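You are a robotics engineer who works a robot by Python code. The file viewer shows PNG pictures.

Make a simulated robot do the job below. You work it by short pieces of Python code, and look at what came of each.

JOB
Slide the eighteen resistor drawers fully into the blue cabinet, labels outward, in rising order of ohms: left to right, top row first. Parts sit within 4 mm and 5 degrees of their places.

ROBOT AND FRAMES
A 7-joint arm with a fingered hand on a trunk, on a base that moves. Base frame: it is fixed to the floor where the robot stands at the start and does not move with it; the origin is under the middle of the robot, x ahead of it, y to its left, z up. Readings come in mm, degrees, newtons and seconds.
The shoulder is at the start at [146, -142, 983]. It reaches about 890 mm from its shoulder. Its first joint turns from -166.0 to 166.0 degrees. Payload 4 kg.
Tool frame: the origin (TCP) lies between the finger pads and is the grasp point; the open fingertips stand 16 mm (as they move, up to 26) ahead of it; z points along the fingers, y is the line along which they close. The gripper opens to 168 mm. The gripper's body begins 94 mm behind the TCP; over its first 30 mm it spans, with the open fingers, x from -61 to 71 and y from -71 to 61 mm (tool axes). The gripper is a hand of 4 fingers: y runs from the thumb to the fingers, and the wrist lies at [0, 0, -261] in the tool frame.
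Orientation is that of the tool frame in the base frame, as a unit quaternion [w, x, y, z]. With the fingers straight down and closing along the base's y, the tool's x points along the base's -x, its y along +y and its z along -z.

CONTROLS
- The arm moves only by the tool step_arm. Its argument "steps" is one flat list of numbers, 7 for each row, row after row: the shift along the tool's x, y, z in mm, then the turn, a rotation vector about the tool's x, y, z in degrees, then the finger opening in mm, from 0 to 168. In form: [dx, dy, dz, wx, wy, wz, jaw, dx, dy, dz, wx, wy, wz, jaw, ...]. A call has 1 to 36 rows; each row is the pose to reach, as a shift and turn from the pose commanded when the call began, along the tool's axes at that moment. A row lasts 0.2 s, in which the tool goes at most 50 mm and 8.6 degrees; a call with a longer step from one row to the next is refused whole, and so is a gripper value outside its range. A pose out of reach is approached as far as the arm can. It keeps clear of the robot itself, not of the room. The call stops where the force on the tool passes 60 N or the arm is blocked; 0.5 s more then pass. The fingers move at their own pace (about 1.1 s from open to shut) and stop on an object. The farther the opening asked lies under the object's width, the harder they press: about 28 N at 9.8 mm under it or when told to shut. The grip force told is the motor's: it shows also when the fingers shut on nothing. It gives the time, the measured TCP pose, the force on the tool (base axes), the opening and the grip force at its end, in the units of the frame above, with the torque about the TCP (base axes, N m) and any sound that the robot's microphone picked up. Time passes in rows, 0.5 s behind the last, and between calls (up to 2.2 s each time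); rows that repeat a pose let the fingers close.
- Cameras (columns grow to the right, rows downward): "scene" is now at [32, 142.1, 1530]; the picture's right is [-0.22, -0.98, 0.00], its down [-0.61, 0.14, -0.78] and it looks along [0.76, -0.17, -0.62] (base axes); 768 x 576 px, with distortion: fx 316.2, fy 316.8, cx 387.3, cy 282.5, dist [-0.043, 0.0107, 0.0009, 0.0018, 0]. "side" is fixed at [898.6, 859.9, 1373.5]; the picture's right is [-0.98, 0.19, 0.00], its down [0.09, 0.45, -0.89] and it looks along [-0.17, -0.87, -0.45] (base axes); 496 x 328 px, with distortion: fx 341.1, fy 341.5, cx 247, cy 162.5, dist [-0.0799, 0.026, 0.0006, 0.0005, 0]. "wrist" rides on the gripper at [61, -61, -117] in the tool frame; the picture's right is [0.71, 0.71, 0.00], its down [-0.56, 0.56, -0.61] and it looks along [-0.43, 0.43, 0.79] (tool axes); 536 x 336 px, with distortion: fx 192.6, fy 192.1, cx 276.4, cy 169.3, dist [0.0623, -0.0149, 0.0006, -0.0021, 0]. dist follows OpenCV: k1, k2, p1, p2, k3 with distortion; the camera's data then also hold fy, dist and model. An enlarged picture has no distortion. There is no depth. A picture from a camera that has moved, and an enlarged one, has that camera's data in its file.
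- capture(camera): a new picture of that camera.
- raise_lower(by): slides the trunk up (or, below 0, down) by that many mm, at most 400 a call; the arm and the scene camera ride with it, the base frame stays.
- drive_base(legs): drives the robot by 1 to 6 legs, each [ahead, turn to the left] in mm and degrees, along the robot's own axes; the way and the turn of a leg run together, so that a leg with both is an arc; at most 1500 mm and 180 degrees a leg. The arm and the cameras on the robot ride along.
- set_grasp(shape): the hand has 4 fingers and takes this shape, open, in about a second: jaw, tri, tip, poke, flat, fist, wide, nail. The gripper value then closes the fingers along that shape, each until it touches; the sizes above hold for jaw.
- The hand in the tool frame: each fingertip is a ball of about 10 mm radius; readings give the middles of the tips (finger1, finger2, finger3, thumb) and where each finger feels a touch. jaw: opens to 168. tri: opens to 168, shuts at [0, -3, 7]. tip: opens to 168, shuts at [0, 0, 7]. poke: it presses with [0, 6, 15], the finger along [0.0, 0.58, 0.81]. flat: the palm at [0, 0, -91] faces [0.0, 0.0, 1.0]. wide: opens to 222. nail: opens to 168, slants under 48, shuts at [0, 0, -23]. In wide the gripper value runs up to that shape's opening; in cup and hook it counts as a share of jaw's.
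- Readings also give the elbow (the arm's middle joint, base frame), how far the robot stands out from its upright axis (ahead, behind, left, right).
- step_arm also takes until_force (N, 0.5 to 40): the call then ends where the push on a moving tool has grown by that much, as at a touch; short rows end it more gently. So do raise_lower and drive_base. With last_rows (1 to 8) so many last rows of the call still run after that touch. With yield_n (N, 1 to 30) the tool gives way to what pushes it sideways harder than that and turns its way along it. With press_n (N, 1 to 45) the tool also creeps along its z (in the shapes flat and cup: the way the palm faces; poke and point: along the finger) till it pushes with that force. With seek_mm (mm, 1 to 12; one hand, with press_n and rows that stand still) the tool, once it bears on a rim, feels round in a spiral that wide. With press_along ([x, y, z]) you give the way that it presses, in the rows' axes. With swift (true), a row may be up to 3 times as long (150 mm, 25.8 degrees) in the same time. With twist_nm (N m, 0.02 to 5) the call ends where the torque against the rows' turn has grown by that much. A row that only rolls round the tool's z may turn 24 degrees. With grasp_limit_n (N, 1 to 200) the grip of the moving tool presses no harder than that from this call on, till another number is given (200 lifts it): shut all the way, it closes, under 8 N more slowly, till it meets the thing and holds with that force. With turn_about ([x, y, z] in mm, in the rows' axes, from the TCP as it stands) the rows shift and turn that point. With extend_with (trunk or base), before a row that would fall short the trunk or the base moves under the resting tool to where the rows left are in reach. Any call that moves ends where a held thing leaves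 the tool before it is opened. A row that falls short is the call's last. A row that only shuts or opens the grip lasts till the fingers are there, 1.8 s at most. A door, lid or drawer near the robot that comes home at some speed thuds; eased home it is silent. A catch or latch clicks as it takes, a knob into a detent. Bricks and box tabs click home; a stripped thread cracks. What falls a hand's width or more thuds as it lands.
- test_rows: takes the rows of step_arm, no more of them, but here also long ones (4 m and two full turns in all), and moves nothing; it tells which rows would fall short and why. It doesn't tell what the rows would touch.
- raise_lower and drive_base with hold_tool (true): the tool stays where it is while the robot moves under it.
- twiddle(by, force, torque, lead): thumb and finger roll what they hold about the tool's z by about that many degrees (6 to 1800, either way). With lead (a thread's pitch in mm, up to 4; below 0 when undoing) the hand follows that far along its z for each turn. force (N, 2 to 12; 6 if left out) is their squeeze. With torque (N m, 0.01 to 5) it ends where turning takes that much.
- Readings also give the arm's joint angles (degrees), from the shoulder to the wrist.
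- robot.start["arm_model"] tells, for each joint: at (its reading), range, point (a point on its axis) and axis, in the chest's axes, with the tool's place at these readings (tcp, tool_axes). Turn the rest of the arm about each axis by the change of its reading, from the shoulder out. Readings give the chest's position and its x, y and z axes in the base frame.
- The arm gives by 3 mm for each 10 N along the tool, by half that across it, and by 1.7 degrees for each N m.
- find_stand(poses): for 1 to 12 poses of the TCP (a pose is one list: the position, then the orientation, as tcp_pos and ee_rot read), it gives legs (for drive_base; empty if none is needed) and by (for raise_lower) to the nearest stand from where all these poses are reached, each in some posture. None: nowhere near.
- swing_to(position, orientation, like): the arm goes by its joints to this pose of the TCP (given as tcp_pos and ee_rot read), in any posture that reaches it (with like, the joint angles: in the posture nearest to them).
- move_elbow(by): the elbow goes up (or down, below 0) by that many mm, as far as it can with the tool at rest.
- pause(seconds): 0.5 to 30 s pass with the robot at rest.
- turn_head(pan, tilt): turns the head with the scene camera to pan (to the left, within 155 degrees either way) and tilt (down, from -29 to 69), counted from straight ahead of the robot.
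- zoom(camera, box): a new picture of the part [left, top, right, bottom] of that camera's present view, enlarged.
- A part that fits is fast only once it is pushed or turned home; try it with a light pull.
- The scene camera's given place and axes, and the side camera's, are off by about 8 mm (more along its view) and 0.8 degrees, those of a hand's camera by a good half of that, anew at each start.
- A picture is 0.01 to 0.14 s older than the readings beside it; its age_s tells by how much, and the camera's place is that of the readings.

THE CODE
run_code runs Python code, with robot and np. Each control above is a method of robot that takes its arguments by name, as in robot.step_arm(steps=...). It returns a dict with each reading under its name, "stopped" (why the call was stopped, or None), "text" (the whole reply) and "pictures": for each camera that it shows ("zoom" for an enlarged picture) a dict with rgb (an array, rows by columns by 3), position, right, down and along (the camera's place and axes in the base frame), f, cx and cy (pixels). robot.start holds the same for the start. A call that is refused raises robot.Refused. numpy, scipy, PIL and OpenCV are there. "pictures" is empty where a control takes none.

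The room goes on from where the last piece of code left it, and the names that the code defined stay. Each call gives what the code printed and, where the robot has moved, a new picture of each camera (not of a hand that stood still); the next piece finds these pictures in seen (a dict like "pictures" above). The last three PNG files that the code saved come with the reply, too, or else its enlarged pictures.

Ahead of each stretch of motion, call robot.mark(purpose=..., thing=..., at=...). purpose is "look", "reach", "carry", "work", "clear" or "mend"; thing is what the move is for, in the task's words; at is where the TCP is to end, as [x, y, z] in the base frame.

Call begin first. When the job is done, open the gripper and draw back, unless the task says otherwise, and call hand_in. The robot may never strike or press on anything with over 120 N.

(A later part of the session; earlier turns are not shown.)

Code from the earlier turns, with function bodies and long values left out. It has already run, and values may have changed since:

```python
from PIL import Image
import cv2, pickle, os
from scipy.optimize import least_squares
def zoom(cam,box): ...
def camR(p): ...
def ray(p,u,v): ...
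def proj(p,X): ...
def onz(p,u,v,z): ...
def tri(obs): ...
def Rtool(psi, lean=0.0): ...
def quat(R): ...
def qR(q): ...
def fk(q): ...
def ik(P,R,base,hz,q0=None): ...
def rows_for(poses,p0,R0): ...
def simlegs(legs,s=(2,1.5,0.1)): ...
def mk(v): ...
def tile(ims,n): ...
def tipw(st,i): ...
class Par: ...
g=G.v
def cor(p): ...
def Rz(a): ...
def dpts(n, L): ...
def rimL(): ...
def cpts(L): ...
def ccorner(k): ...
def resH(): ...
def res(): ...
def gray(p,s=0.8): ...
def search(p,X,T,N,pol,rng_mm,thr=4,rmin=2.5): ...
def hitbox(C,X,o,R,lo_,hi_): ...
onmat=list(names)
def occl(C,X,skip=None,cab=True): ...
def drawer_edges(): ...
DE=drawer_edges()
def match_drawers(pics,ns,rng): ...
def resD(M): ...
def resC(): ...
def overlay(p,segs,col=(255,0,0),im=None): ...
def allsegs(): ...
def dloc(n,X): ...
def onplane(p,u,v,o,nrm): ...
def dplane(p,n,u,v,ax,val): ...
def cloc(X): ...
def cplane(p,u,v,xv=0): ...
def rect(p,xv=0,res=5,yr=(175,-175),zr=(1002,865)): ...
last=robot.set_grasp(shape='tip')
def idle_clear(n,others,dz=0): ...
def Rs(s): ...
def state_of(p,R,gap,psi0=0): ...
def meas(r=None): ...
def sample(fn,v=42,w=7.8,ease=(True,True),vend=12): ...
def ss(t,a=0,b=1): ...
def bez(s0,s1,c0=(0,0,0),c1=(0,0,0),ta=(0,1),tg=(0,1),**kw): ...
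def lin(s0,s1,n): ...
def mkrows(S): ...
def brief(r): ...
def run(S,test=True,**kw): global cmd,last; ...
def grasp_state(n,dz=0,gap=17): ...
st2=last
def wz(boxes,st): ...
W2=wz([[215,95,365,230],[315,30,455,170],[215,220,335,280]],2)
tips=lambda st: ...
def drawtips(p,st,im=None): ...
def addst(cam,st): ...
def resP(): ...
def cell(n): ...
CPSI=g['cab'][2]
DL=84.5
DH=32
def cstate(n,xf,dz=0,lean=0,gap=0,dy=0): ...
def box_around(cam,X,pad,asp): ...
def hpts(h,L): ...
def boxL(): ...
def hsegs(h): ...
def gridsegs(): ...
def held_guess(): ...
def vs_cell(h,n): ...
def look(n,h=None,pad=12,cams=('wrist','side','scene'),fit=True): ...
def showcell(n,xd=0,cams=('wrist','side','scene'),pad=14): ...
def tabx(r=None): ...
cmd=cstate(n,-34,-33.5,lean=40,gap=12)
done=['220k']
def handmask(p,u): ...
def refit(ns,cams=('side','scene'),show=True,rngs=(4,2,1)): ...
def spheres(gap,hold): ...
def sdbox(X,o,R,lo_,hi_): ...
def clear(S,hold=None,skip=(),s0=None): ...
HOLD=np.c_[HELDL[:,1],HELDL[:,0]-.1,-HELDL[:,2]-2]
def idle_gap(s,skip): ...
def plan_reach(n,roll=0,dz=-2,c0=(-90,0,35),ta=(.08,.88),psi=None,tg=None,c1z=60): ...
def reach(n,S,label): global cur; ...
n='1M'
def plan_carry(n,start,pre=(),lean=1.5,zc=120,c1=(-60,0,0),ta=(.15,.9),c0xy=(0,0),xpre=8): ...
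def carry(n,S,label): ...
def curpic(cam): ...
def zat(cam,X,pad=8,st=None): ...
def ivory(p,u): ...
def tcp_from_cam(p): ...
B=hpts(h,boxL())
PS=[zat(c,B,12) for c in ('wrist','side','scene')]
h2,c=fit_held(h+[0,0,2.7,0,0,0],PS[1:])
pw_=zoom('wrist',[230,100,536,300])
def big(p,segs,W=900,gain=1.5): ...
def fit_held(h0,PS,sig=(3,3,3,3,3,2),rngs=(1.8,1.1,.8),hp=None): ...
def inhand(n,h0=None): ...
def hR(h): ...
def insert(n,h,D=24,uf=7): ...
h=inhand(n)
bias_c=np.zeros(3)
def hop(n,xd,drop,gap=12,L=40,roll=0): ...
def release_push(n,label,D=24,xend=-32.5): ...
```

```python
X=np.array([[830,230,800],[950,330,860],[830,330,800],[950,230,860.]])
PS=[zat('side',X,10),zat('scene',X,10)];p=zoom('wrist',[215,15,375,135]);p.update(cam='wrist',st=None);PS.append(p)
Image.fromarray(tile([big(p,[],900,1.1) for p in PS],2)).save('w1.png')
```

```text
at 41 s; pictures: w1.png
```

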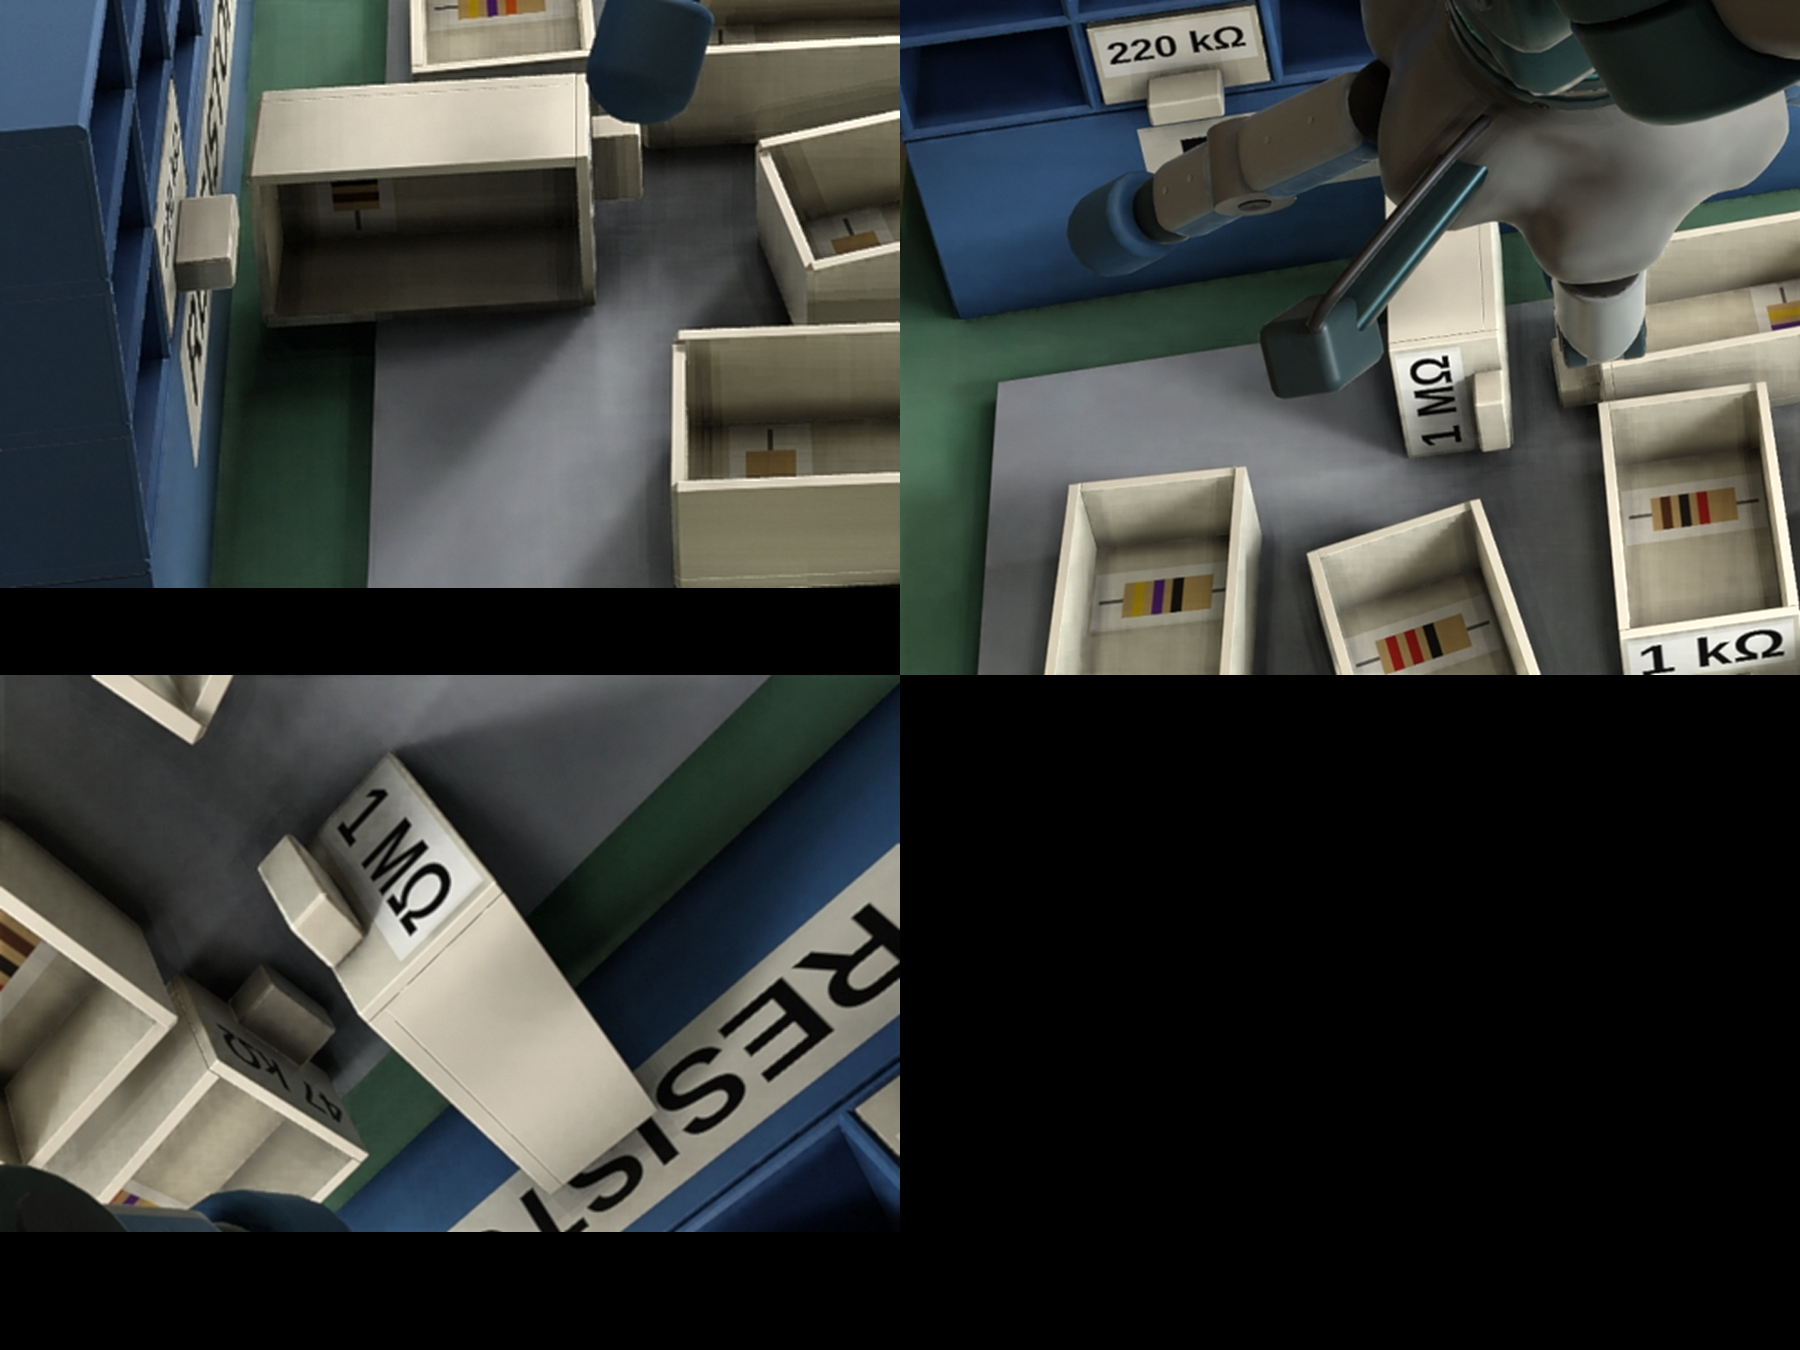

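```python
s_,c_,w_=PS
f_=900/s_['rgb'].shape[1];fc=900/c_['rgb'].shape[1];fw=900/w_['rgb'].shape[1]
OB=[(s_,0,594/f_,302/f_),(s_,1,592/f_,157/f_),(s_,2,249/f_,178/f_),(s_,3,265/f_,327/f_),(s_,6,263/f_,92/f_),(c_,0,508/fc,456/fc),(c_,1,491/fc,343/fc),(w_,0,388/fw,76/fw),(w_,1,503/fw,217/fw),(w_,2,660/fw,437/fw),(w_,6,551/fw,516/fw)]
sol=least_squares(lambda h:np.concatenate([(proj(cor(p),hpts(h,boxL()[i]))-[u,v]).ravel() for p,i,u,v in OB]),[845,272,831,-3,0,-90],loss='soft_l1');h1M=sol.x;print(h1M,sol.fun);print(hpts(h1M,boxL()))
Image.fromarray(tile([big(p,hsegs(h1M),600,1.1) for p in PS],3)).save('w1.png')
refit(['47k','1k','22','47','2.2M','100'])
```

```text
[852.92 269.64 833.64  83.48  89.26 -88.67] [ 1.53 -0.85 -4.52 -4.3  -3.54 -0.57  0.28  0.9  -4.76  0.16 -1.07  0.88 -3.23  1.32  0.15  0.65 -3.11 -1.05 -0.94  0.13  0.55  3.3 ]
[[852.34 269.7  808.53]
 [853.5  269.57 858.76]
 [937.8  261.04 856.79]
 [936.64 261.17 806.56]
 [849.12 237.87 808.52]
 [850.28 237.73 858.75]
 [934.58 229.2  856.78]
 [933.42 229.33 806.55]]
47k [869.67 207.74 -92.46] moved [-0.25  0.3   0.14] pts [77, 56] med 1.0
1k [745.7  196.2   -6.09] moved [-0.39  0.16  0.06] pts [54, 80] med 0.51
22 [720.81 266.29   6.6 ] moved [-0.03  0.12  0.03] pts [80, 80] med 0.6
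47 [757.15 351.37  -8.22] moved [-0.11  0.17 -0.08] pts [80, 66] med 0.64
2.2M [596.3  205.69  -4.13] moved [-0.24  0.25 -0.01] pts [80, 80] med 0.48
100 [601.98 283.94  -6.19] moved [-0.22  0.27  0.01] pts [80, 69] med 0.59
at 41 s; pictures: w1.png, w2.png
```

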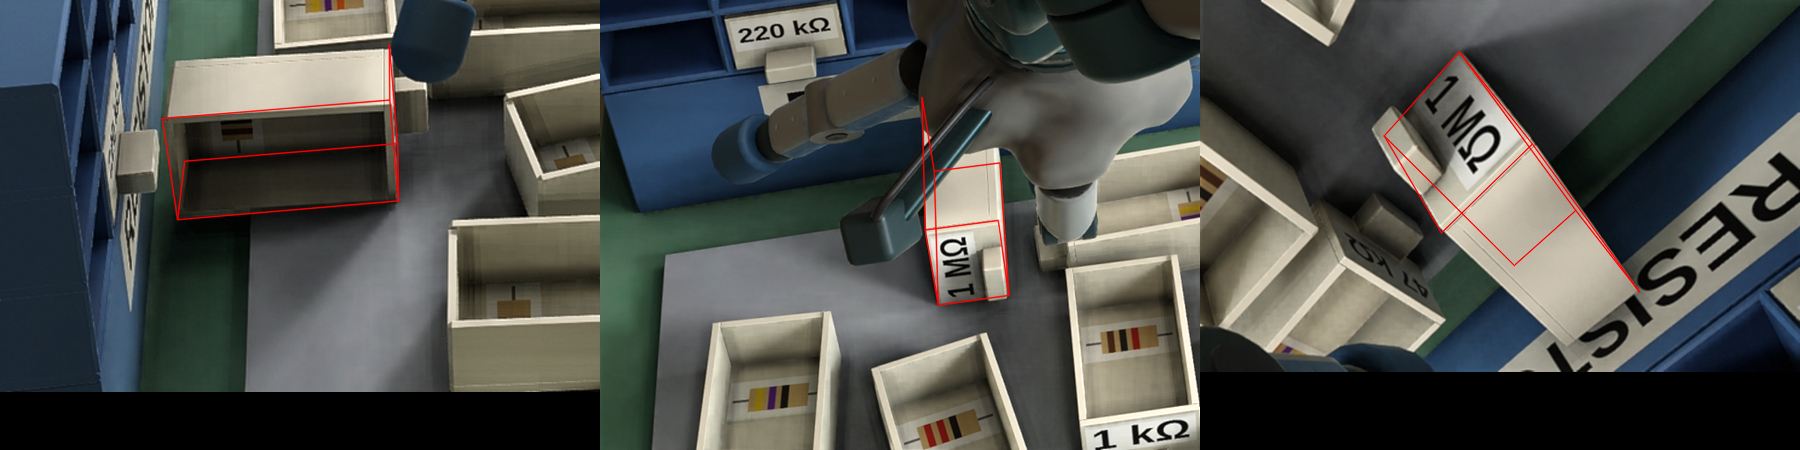

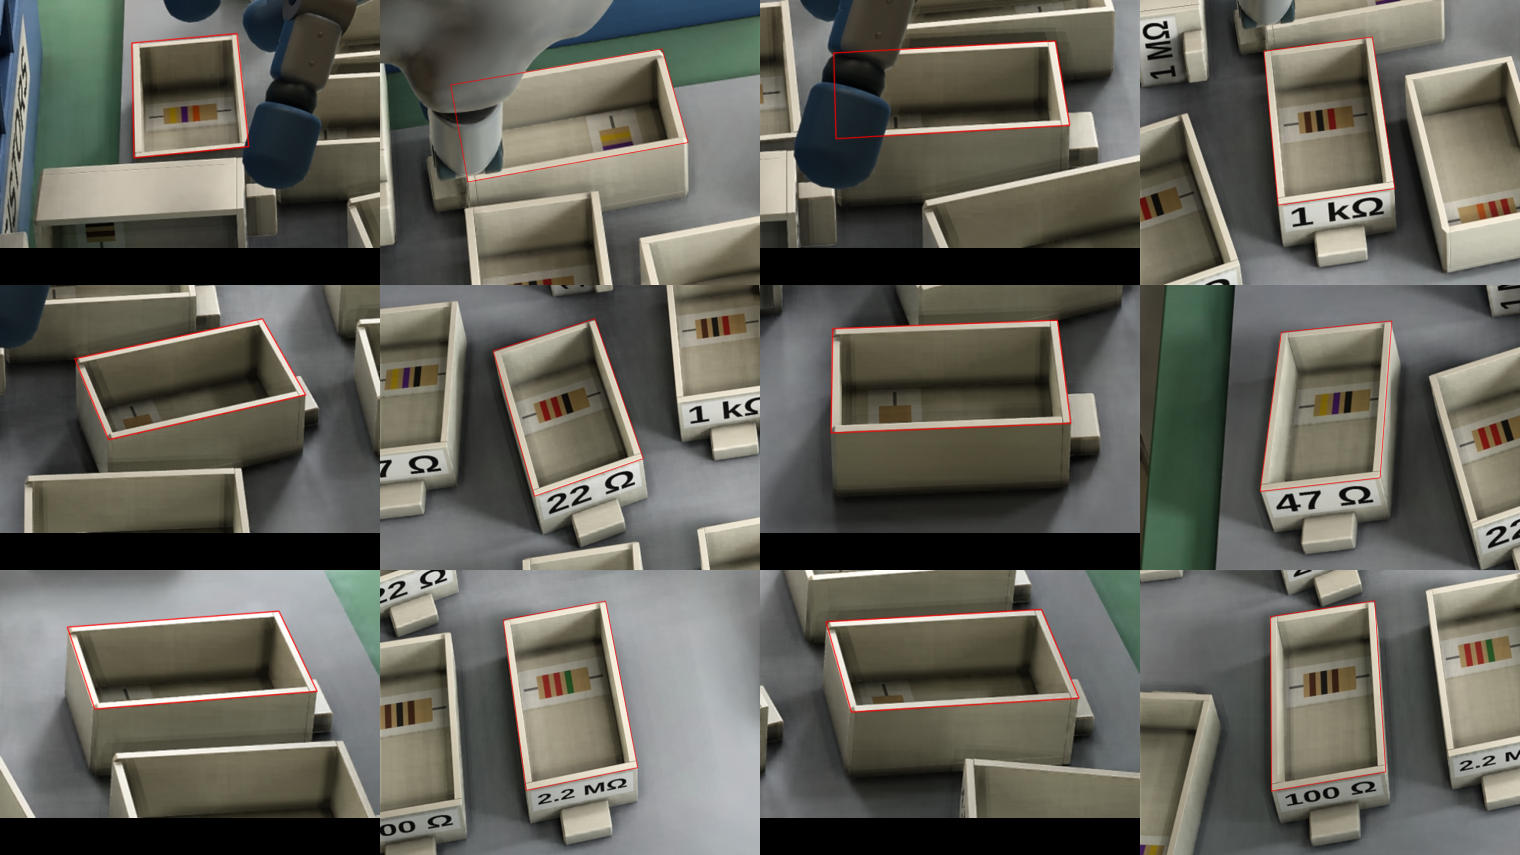

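```python
extra={'1Mlying':(np.array([852,270,806.]),Rz(-5.8),np.array([-12,-32,0]),np.array([86,0,52]))}
def clear(S,hold=None,skip=(),s0=None):
    S=[cmd if s0 is None else s0]+list(S);out=[];x,y,a,W,D,zt,zb=g['cab']
    for i in range(1,len(S)):
        best=(999,'')
        for t in (.5,1):
            s=S[i-1]+(S[i]-S[i-1])*t;hd=hold is not None and s[2]>853;sp=spheres(s[6],hd)
            if hold is not None: sp=np.vstack([sp,np.c_[hold,np.zeros(len(hold))]])
            X=sp[:,:3]@Rs(s).T+s[:3];rr=sp[:,3]
            c=[((sdbox(X,np.array([x,y,0]),Rz(a),np.array([0,-W/2,zb]),np.array([D,W/2,zt]))-rr).min(),'cab')]
            if hold is None: c.append(((X[:,2]-806.2-rr).min(),'mat'))
            for m in done: c.append(((sdbox(X,cpts(cell(m))[0],Rz(a),np.array([-12.5,-11,-17]),np.array([0,11,-8]))-rr).min(),'tab'+m))
            for m,b in extra.items(): c.append(((sdbox(X,*b)-rr).min(),m))
            for m in onmat:
                if m not in skip: c.append(((sdbox(X,dpts(m,[0,0,0])[0],Rz(g['d'+m][2]),np.array([0,-25,-32]),np.array([84.7,25,0]))-rr).min(),m))
            best=min([best]+c)
        out.append('%d:%s'%(round(best[0]),best[1]))
    return ' '.join(out)
n='2.2M';S=plan_reach(n,roll=-2,dz=-.5,c0=(-80,0,10),ta=(0,.85));reach(n,S,'2.2 MΩ')
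```

```text
idle [(14.9, '100'), (14.0, '10')]
11 53:1Mlying 67:1k 69:1k 75:100 73:100 61:4.7M 44:4.7M 29:4.7M 18:4.7M 10:4.7M 5:10
11 rows stop=None meas=[596.7  207.2  838.3   -4.3   -0.42  -1.8   17.7 ] cmd=[597.79 205.58 837.69  -4.13   0.    -2.    17.  ] F=[0.3, -0.4, 0.3] T=[0.03, 0.0, -0.01] grip=0.0 J=[47.9, -97.9, 15.1, 127.1, 1.2, 39.3, 50.7]
    fingertips: [[123.8, -0.4, -13.1], [0.0, 18.5, 6.2], [-123.2, 0.3, -12.3], [0.1, -17.6, 6.2]]
tcp in drawer frame [0.29 1.54 0.11] yaw -0.16891878937888105
at 44 s; pictures: scene, wrist, side, w1.png
```

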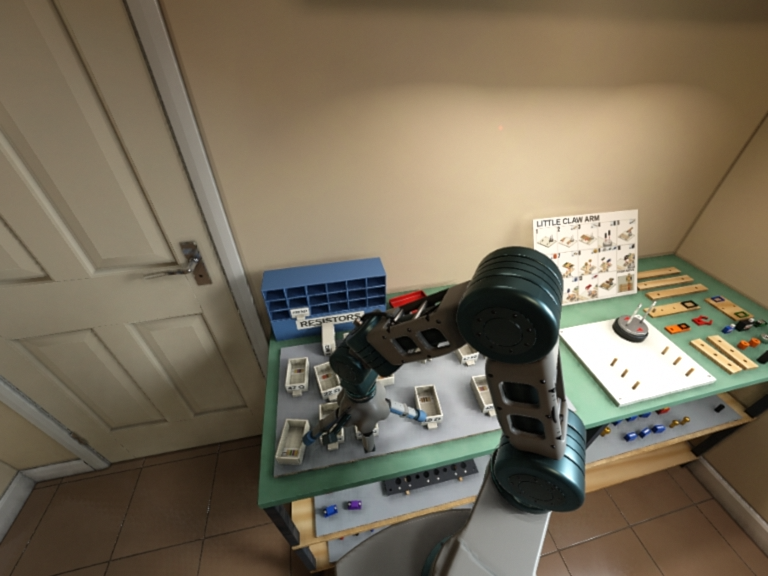

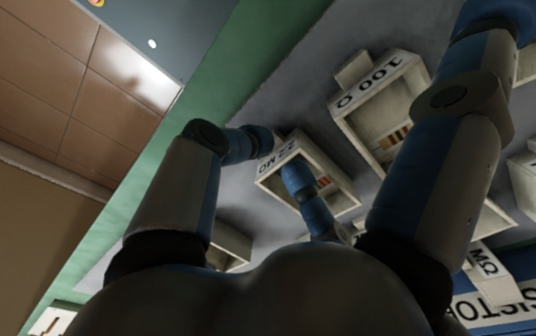

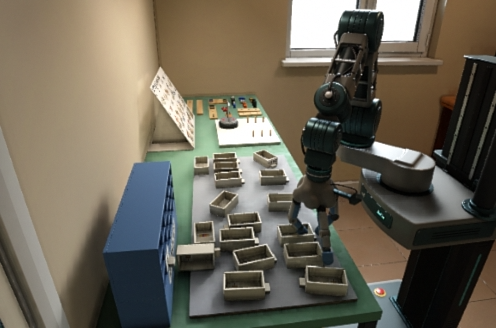

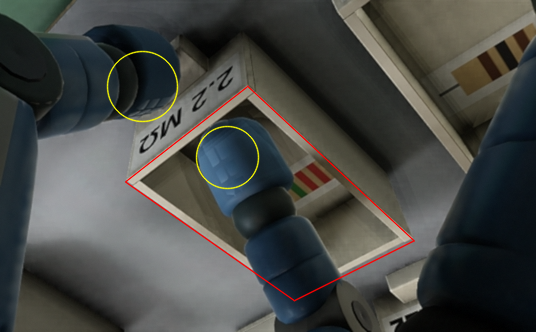

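```python
gz=-.5
S=plan_carry(n,cmd,lean=1);h=carry(n,S,'2.2 MΩ')
```

```text
14 5:10 9:4.7M 3:100 30:100 47:22k 56:1k 58:1k 54:1k 50:1k 43:1Mlying 32:cab 21:cab 13:cab 8:cab
14 rows stop=None meas=[850.1  155.8  917.    -3.8    0.79  -1.68   2.4 ] cmd=[847.8  155.91 915.5   -3.47   1.    -2.     0.  ] F=[0.3, 0.5, -0.5] T=[0.01, 0.0, -0.04] grip=27.9 J=[35.4, -58.0, 34.7, 78.1, 4.9, 67.0, 18.9]
    fingertips: [[96.1, 0.3, 4.7], [0.1, 7.1, 4.9], [-97.4, 0.5, 5.0], [-0.2, -6.2, 5.2]] | touch: [-, [0.3, 2.3, 4.6], -, [0.5, -1.1, 4.5]]
err [2.31 0.03 1.5 ]
fit [53, 41, 33] [127, 127, 127, 127, 127, 126, 126, 100, 100] (array([-8.39, -1.17, -0.61]), array([-92.81,  -0.65,   3.  ]), array([-0.35,  2.45, -0.11])) in tool [-0.72 -1.9  -1.99] wrist off [-0.35  0.33  0.36]
at 48 s; pictures: scene, wrist, side, w1.png
```

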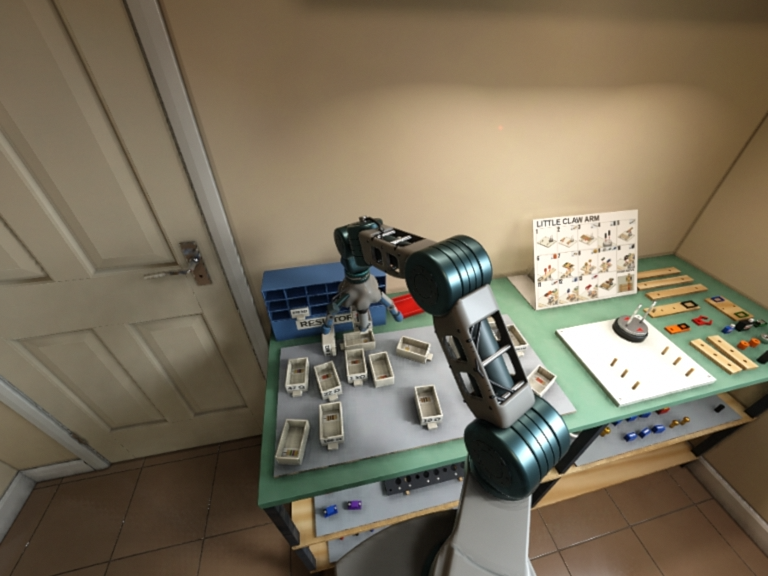

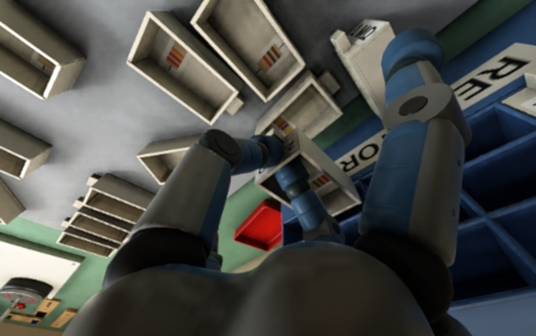

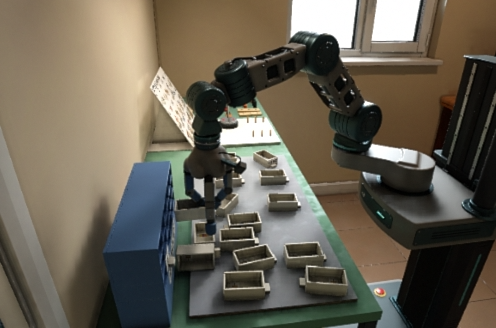

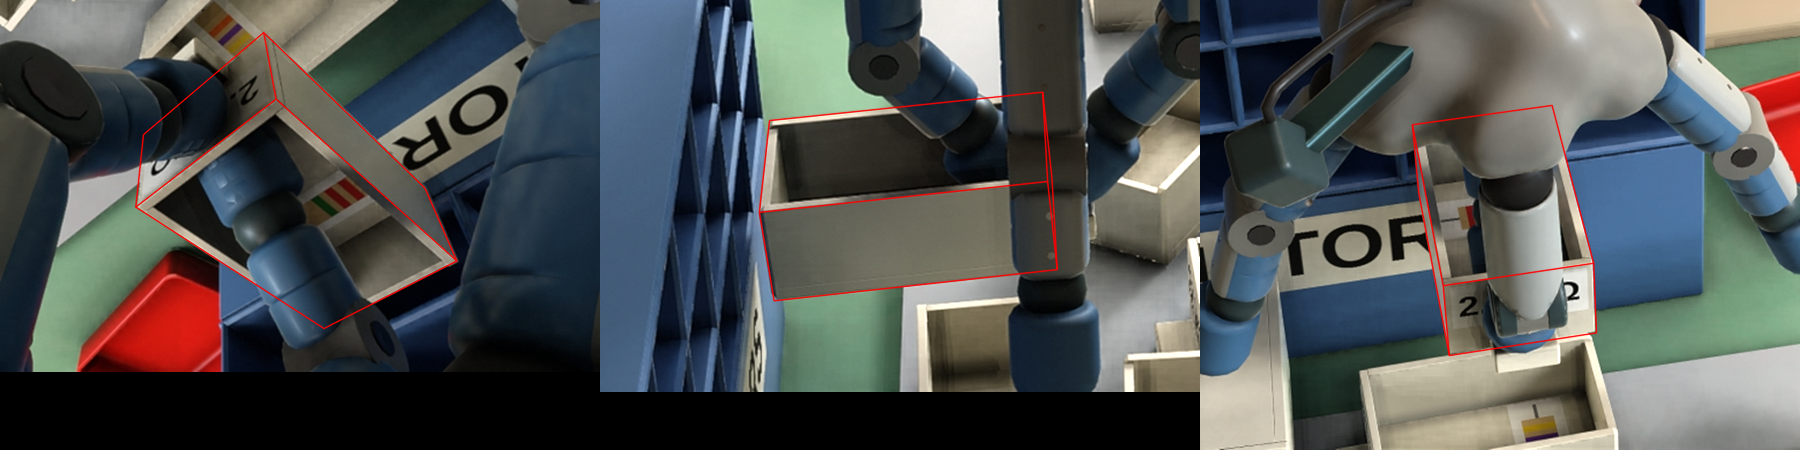

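```python
def insert(n,h,D=24,uf=7):
    Rh=hR(h);Rrel=Rh.T@Rs(cmd);prel=Rh.T@(cmd[:3]-h[:3]);d0=vs_cell(h,n)[0][0];p0_=h[4];S=[]
    ds=[d for d in (-3,1,5) if d>d0+.5]+list(np.linspace(5,D,int(np.ceil((D-5)/6.5))+1)[1:])
    for d in ds:
        pe=float(np.clip(p0_,-2,.5));pf=-3.3*min(1,24/D) if D<42 else -.3;p=np.interp(d,[3,D],[pe,pf]);zl=np.interp(d,[3,D],[.1,-.6]);zr_=zl+max(d-1.5,0)*np.tan(np.radians(-p))
        hd=np.r_[0,0,0,CPSI,p,0];Rd=hR(hd);o=cpts(cell(n)+[d,0,zr_])[0]-Rd@[DL,0,-DH/2]
        S.append(state_of(o+Rd@prel,Rd@Rrel,0,cmd[3]))
    o=S[-1].copy();o[6]=max(12,round(last['finger_gap']+10));S.append(o)
    r=run(S,until_force=uf)
    if r['stopped']: cmd[6]=0
    print('tcp cab',cloc(meas()[:3])-cell(n))
    drop=-1.2-(DL-D)*2.1/(D-1.5) if D<44 else -1.2
    hd=np.r_[cpts(cell(n)+[D-DL-1,0,16+drop])[0],CPSI,-5*(D<44),0];B=hpts(hd,boxL())
    Image.fromarray(tile([big(zat(c,B,12),[B[[3,0,1,2]],B[[0,4,5,1]]],600,1.2) for c in ('wrist','side','scene')],3)).save('w1.png');return r
r=insert(n,h)
```

```text
7 rows stop=None meas=[879.3  155.1  908.5   -3.22   6.38  -1.93  12.6 ] cmd=[878.96 154.65 908.31  -3.12   6.75  -1.92  12.  ] F=[-0.7, -0.2, 0.2] T=[0.0, 0.01, -0.02] grip=0.0 J=[34.9, -58.0, 36.3, 77.5, 9.0, 60.7, 15.4]
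    fingertips: [[119.3, 0.2, -8.1], [-0.6, 15.5, 6.5], [-118.7, 0.4, -8.8], [0.6, -15.1, 6.1]]
tcp cab [-61.    1.1   8.5]
at 50 s; pictures: scene, wrist, side, w1.png
```

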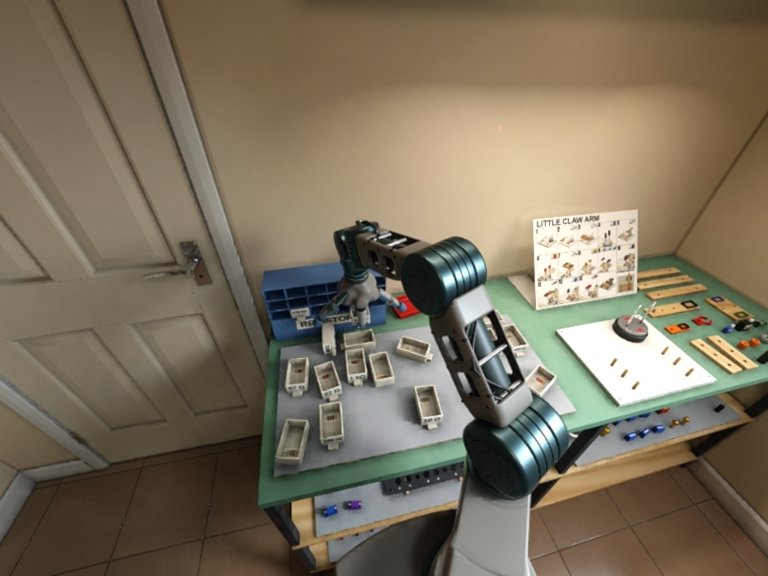

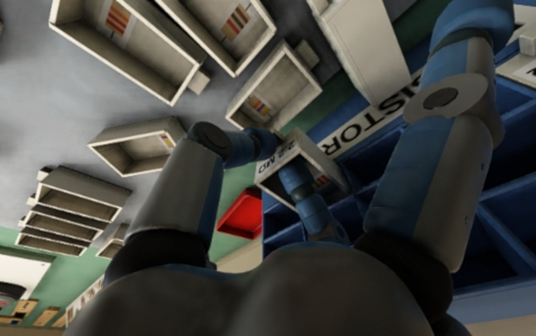

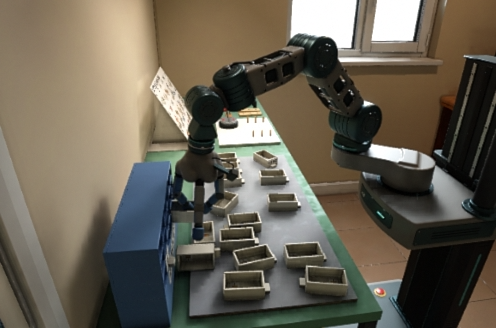

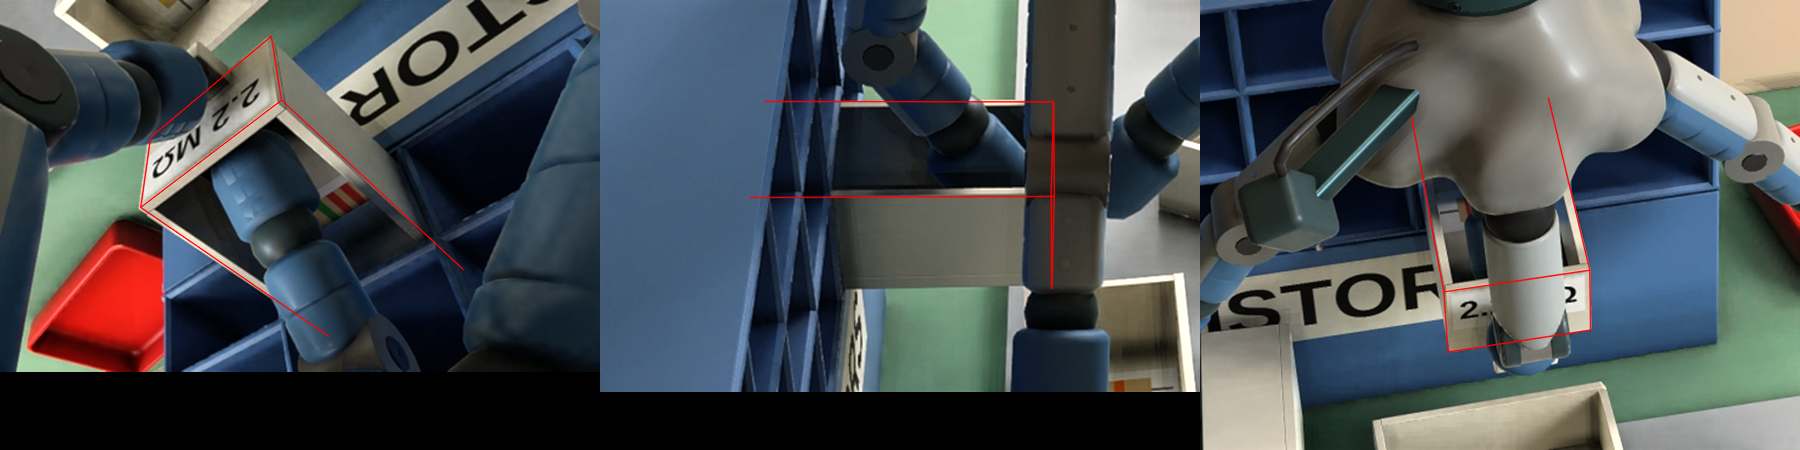

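```python
def hop_push(n,label,D=24,xend=-32.5):
    assert not any(last.get('touch') or []) and last['finger_force']<2
    xd=D-DL-1;drop=-1.2-(DL-D)*2.1/(D-1.5) if D<44 else -1.2
    S=hop(n,xd,drop,roll=cmd[5]);print(clear(S))
    robot.mark(purpose='reach',thing='tab of the '+label+' drawer',at=[float(x) for x in S[-1][:3]])
    r=run(S)
    assert not r['stopped'] and np.abs(r['ft_force']).max()<2.5
    e=Rz(CPSI).T@(meas()[:3]-cmd[:3])
    robot.mark(purpose='work',thing=label+' drawer',at=[float(x) for x in cstate(n,-36,-34)[:3]])
    x0=xd-45;xs=list(np.linspace(x0,-44,int(np.ceil((-44-x0)/9.9))+1)[1:])+[-40,-37,-34.5,xend]
    S=[cstate(n,x,np.interp(x,[xd-41,xd-16],[drop-34,-34]),lean=40,gap=12) for x in xs]
    r=run(S,until_force=10)
    print('tcp cab',cloc(meas()[:3])-cell(n),'touch',tabx())
    if n not in done: done.append(n)
    h0=np.r_[cpts(cell(n)+[0,0,16-1.2])[0],CPSI,0,0];B=hpts(h0,boxL())[[0,1,5,4,0]]
    Image.fromarray(tile([big(zat(c,B,14),[B],600,1.3) for c in ('wrist','side')],2)).save('w1.png');return r
r=hop_push(n,'2.2 MΩ')
n='4.7M';refit([n],show=False)
for psi in (g['d'+n][2],g['d'+n][2]-360):
    S=plan_reach(n,psi=psi,dz=-.5,c0=(-100,0,70),ta=(.05,.95));print(len(S))
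    if len(S)<=36: print(robot.test_rows(steps=mkrows(S))['text'])
```

```text
8:cab 19:cab 40:cab 56:1k 33:1k 14:1k
6 rows stop=None meas=[833.7  157.5  875.2   -3.71  39.97   0.23  12.6 ] cmd=[833.82 156.76 875.15  -3.47  40.    -0.    12.  ] F=[0.0, 0.2, 1.0] T=[0.0, 0.01, -0.02] grip=0.1 J=[53.7, -94.4, 26.6, 116.7, 25.1, 4.1, 32.1]
    fingertips: [[123.8, 0.1, -12.0], [-0.6, 15.5, 6.5], [-123.7, 0.1, -13.3], [0.6, -15.1, 6.1]]
11 rows stop=None meas=[906.5  152.6  882.3   -3.67  39.89   0.12  12.2 ] cmd=[907.69 152.28 882.    -3.47  40.     0.    12.  ] F=[-3.8, 0.1, -0.1] T=[-0.01, -0.03, 0.01] grip=0.1 J=[48.6, -81.5, 32.7, 103.7, 20.9, 8.1, 24.0]
    fingertips: [[123.8, 0.1, -12.0], [-0.7, 12.3, 5.1], [-123.7, 0.1, -13.3], [0.6, -15.1, 6.1]] | touch: [-, [0.0, 21.7, 8.0], -, -]
tcp cab [-33.7    0.25 -17.7 ] touch [-11.92 -83.35 890.08]
4.7M [664.19 354.11 162.04] moved [-0.21  0.13 -0.07] pts [78, 67] med 0.45
idle [(15.2, '100'), (99, '')]
27 8:tab2.2M 30:tab2.2M 47:47k 50:cab 49:cab 48:cab 47:cab 48:cab 49:cab 51:cab 55:cab 60:cab 65:22 64:22 62:22 60:22 58:22 57:22 53:100 51:100 50:100 49:100 48:100 35:100 23:100 16:100 11:100
27
every row is in reach
fingertips at the last pose, as now bent (base frame): [[624.0, 238.0, 851.0], [651.0, 359.0, 834.0], [701.0, 473.0, 852.0], [677.0, 351.0, 833.0]]
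idle [(15.2, '100'), (99, '')]
30 7:tab2.2M 29:tab2.2M 44:tab220k 43:cab 40:cab 38:cab 36:cab 36:cab 36:cab 37:cab 41:cab 46:cab 53:cab 62:cab 65:22 63:22 62:22 61:22 61:22 61:22 58:100 56:100 55:100 54:100 53:100 49:100 35:100 23:100 16:100 11:100
30
every row is in reach
fingertips at the last pose, as now bent (base frame): [[624.0, 238.0, 851.0], [651.0, 359.0, 834.0], [701.0, 473.0, 852.0], [677.0, 351.0, 833.0]]
at 56 s; pictures: scene, wrist, side, w1.png
```

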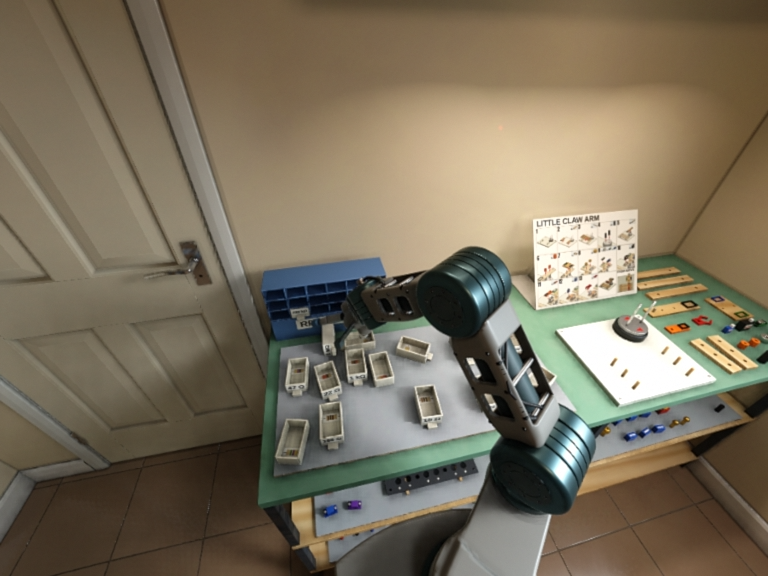

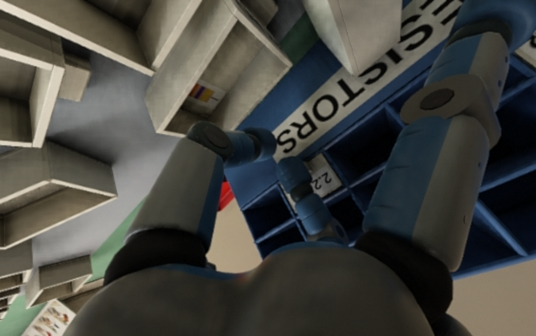

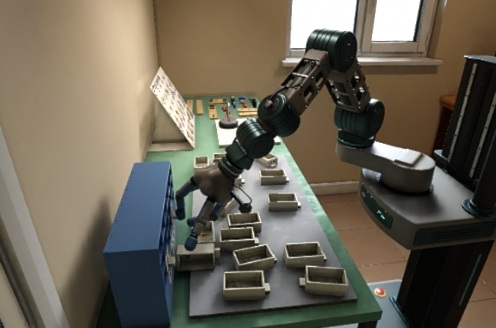

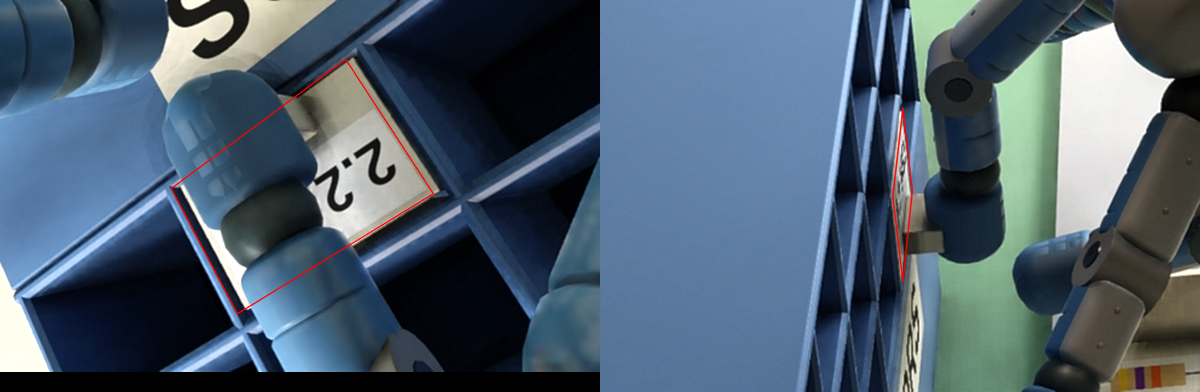

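```python
S=plan_reach(n,dz=-.5,c0=(-100,0,70),ta=(.05,.95));reach(n,S,'4.7 MΩ')
def plan_carry(n,start,pre=(),lean=2.5,zc=120,c1=(-60,0,0),ta=(.15,.9),c0xy=(0,0),xpre=8,gz=.5):
    c=start.copy();c[6]=0;u1=c.copy();u1[2]+=12
    t=cstate(n,-DL-xpre,gz-2,lean=lean);t[5]=c[5];t[:3]-=bias_c
    a=t.copy();a[:3]-=Rz(CPSI)@[24,0,0]
    S=list(pre)+[c,u1]+bez(u1,a,c0=(*c0xy,zc),c1=Rz(CPSI)@np.array(c1,float),ta=ta,vend=20)
    for d in (13,5,0): x=t.copy();x[:3]-=Rz(CPSI)@[d,0,0];S.append(x)
    print(len(S),clear(S,hold=HOLD,skip=[n]));return S
S=plan_carry(n,cmd,ta=(.13,.92),zc=140)
```

```text
idle [(15.2, '100'), (99, '')]
27 8:tab2.2M 30:tab2.2M 47:47k 50:cab 49:cab 48:cab 47:cab 48:cab 49:cab 51:cab 55:cab 60:cab 65:22 64:22 62:22 60:22 58:22 57:22 53:100 51:100 50:100 49:100 48:100 35:100 23:100 16:100 11:100
27 rows stop=None meas=[663.1  354.5  838.1  161.7    0.48   0.08  16.8 ] cmd=[662.76 354.57 837.69 162.04   0.     0.    17.  ] F=[0.5, -0.3, -0.2] T=[0.0, 0.03, 0.01] grip=0.0 J=[37.9, -94.1, 35.8, 93.2, -0.6, 51.2, -108.1]
    fingertips: [[123.8, 0.1, -12.0], [-0.3, 17.8, 7.2], [-123.7, 0.1, -13.3], [0.5, -17.8, 6.8]]
tcp in drawer frame [ 1.16 -0.04 -0.09] yaw -0.33430536392384624
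29 11:100 15:100 8:100 27:100 39:100 48:100 54:100 59:100 62:100 64:100 65:100 66:1Mlying 63:1Mlying 64:1Mlying 66:1k 65:1k 56:1Mlying 49:1Mlying 50:1Mlying 48:1Mlying 48:1Mlying 54:22k 52:22k 49:22k 37:tab2.2M 27:tab2.2M 20:cab 12:cab 7:cab
at 62 s; pictures: scene, wrist, side, w1.png
```

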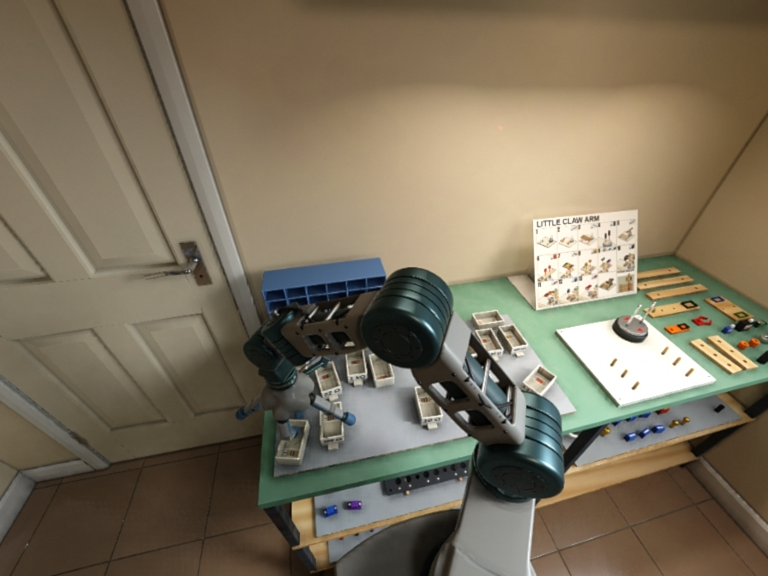

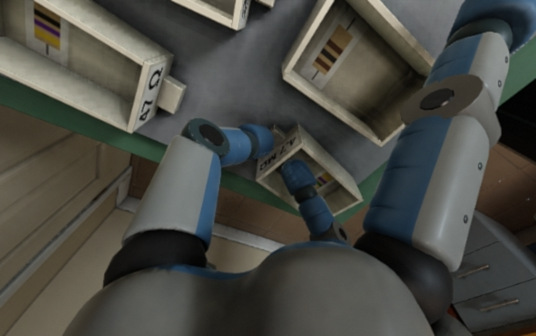

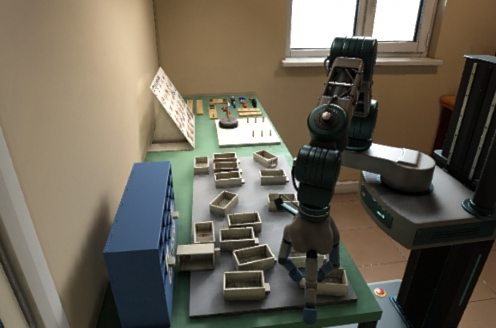

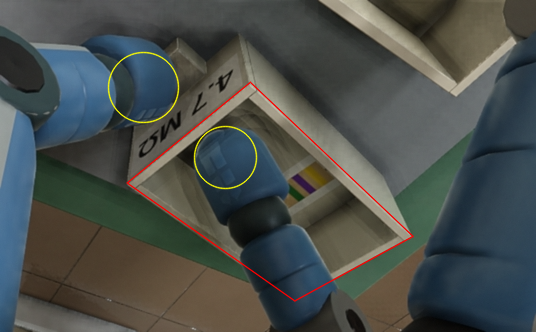

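```python
h=carry(n,S,'4.7 MΩ')
```

```text
29 rows stop=None meas=[844.1  102.7  913.7   -3.24   2.27   0.06   0.4 ] cmd=[844.45 100.61 914.5   -3.47   2.5    0.     0.  ] F=[-0.5, 0.1, -0.3] T=[0.04, 0.02, 0.02] grip=27.9 J=[44.2, -60.7, 33.2, 80.4, 1.2, 64.2, 15.8]
    fingertips: [[97.6, -0.5, 5.4], [-0.2, 8.2, 5.3], [-97.1, -0.1, 5.0], [-0.1, -6.9, 5.2]] | touch: [-, [0.0, 1.9, 5.8], -, [-0.1, -1.5, 6.5]]
err [-0.47  2.07 -0.8 ]
fit [57, 48, 22] [127, 127, 127, 126, 126, 126, 126, 126, 106] (array([-9.48,  2.43, -4.91]), array([-93.83,   2.44,   0.16]), array([ 0.01,  3.44, -0.19])) in tool [ 0.42  0.2  -2.43] wrist off [-0.96 -0.73 -2.16]
at 68 s; pictures: scene, wrist, side, w1.png
```

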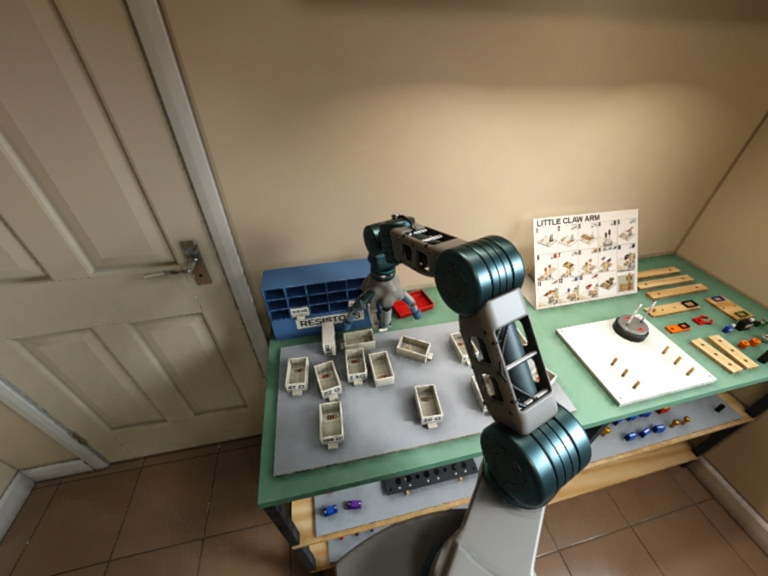

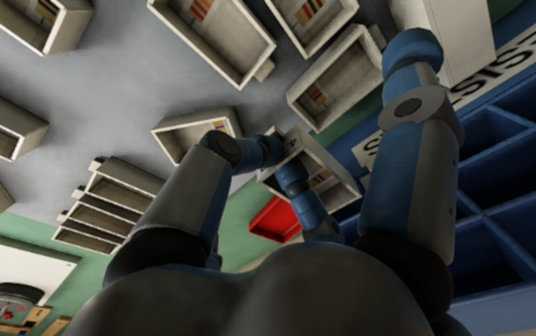

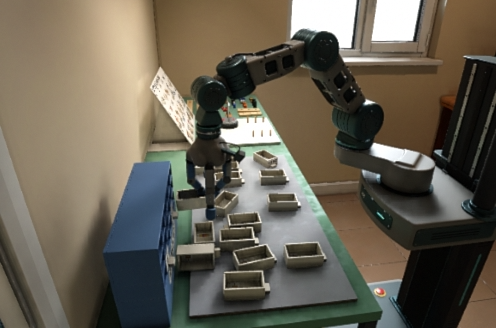

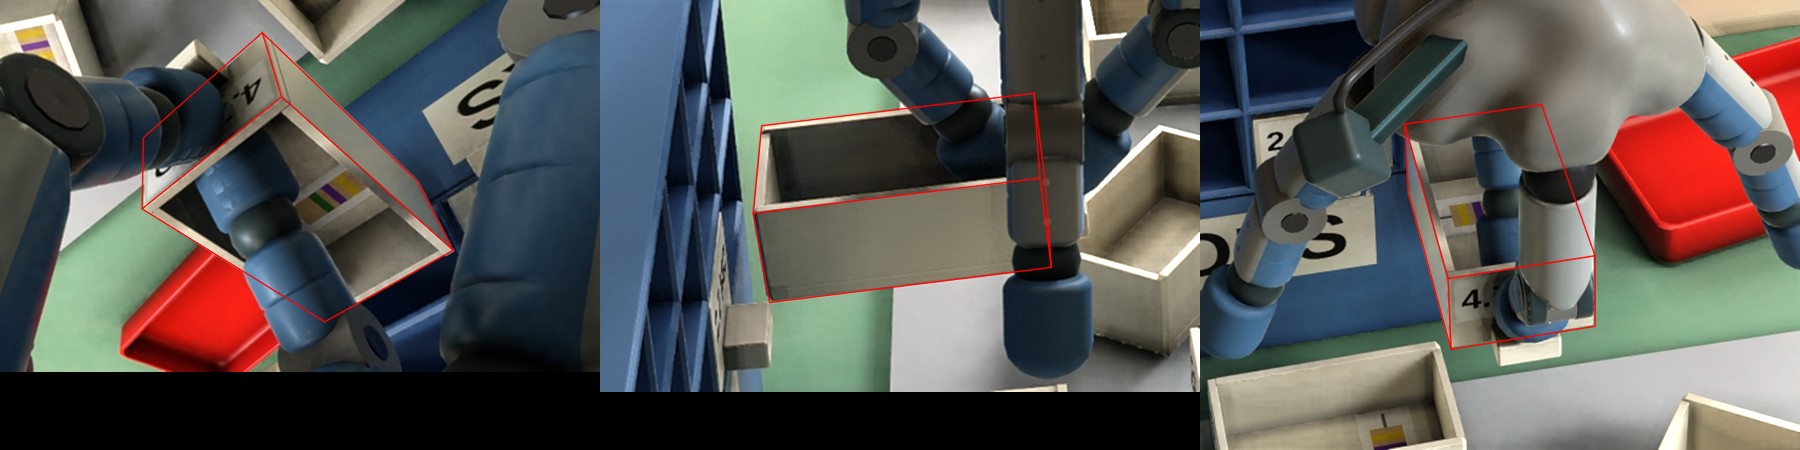

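```python
def recheck(n,h):
    B=hpts(h,boxL());PS=[zat(c,B,12) for c in ('wrist','side','scene')];h2,c=fit_held(h,PS,rngs=(2,1.2,.8));print('again',c,vs_cell(h2[:6],n));return h2[:6]
def hedge(h,k=.4):
    e=meas()[:3]-cmd[:3];h=h.copy();h[:3]-=k*np.clip(e,-2.5,2.5)*[0,1,1];return h
h=recheck(n,h);r=insert(n,hedge(h))
```

```text
again [56, 46, 23] (array([-9.51,  2.3 , -4.98]), array([-93.86,   2.26,   0.01]), array([ 0.04,  3.39, -0.23]))
7 rows stop=None meas=[875.4   96.4  908.5   -3.49   8.93  -0.05  11.6 ] cmd=[876.09  97.2  910.05  -3.52   9.19   0.23  12.  ] F=[0.8, 0.9, 0.1] T=[-0.03, 0.01, 0.0] grip=0.0 J=[44.8, -61.4, 34.2, 80.8, 4.5, 56.3, 13.1]
    fingertips: [[114.2, -0.3, -5.1], [-0.1, 15.1, 7.2], [-113.4, -0.4, -3.3], [-0.3, -15.1, 6.5]]
tcp cab [-61.35  -2.33   8.5 ]
at 71 s; pictures: scene, wrist, side, w1.png
```

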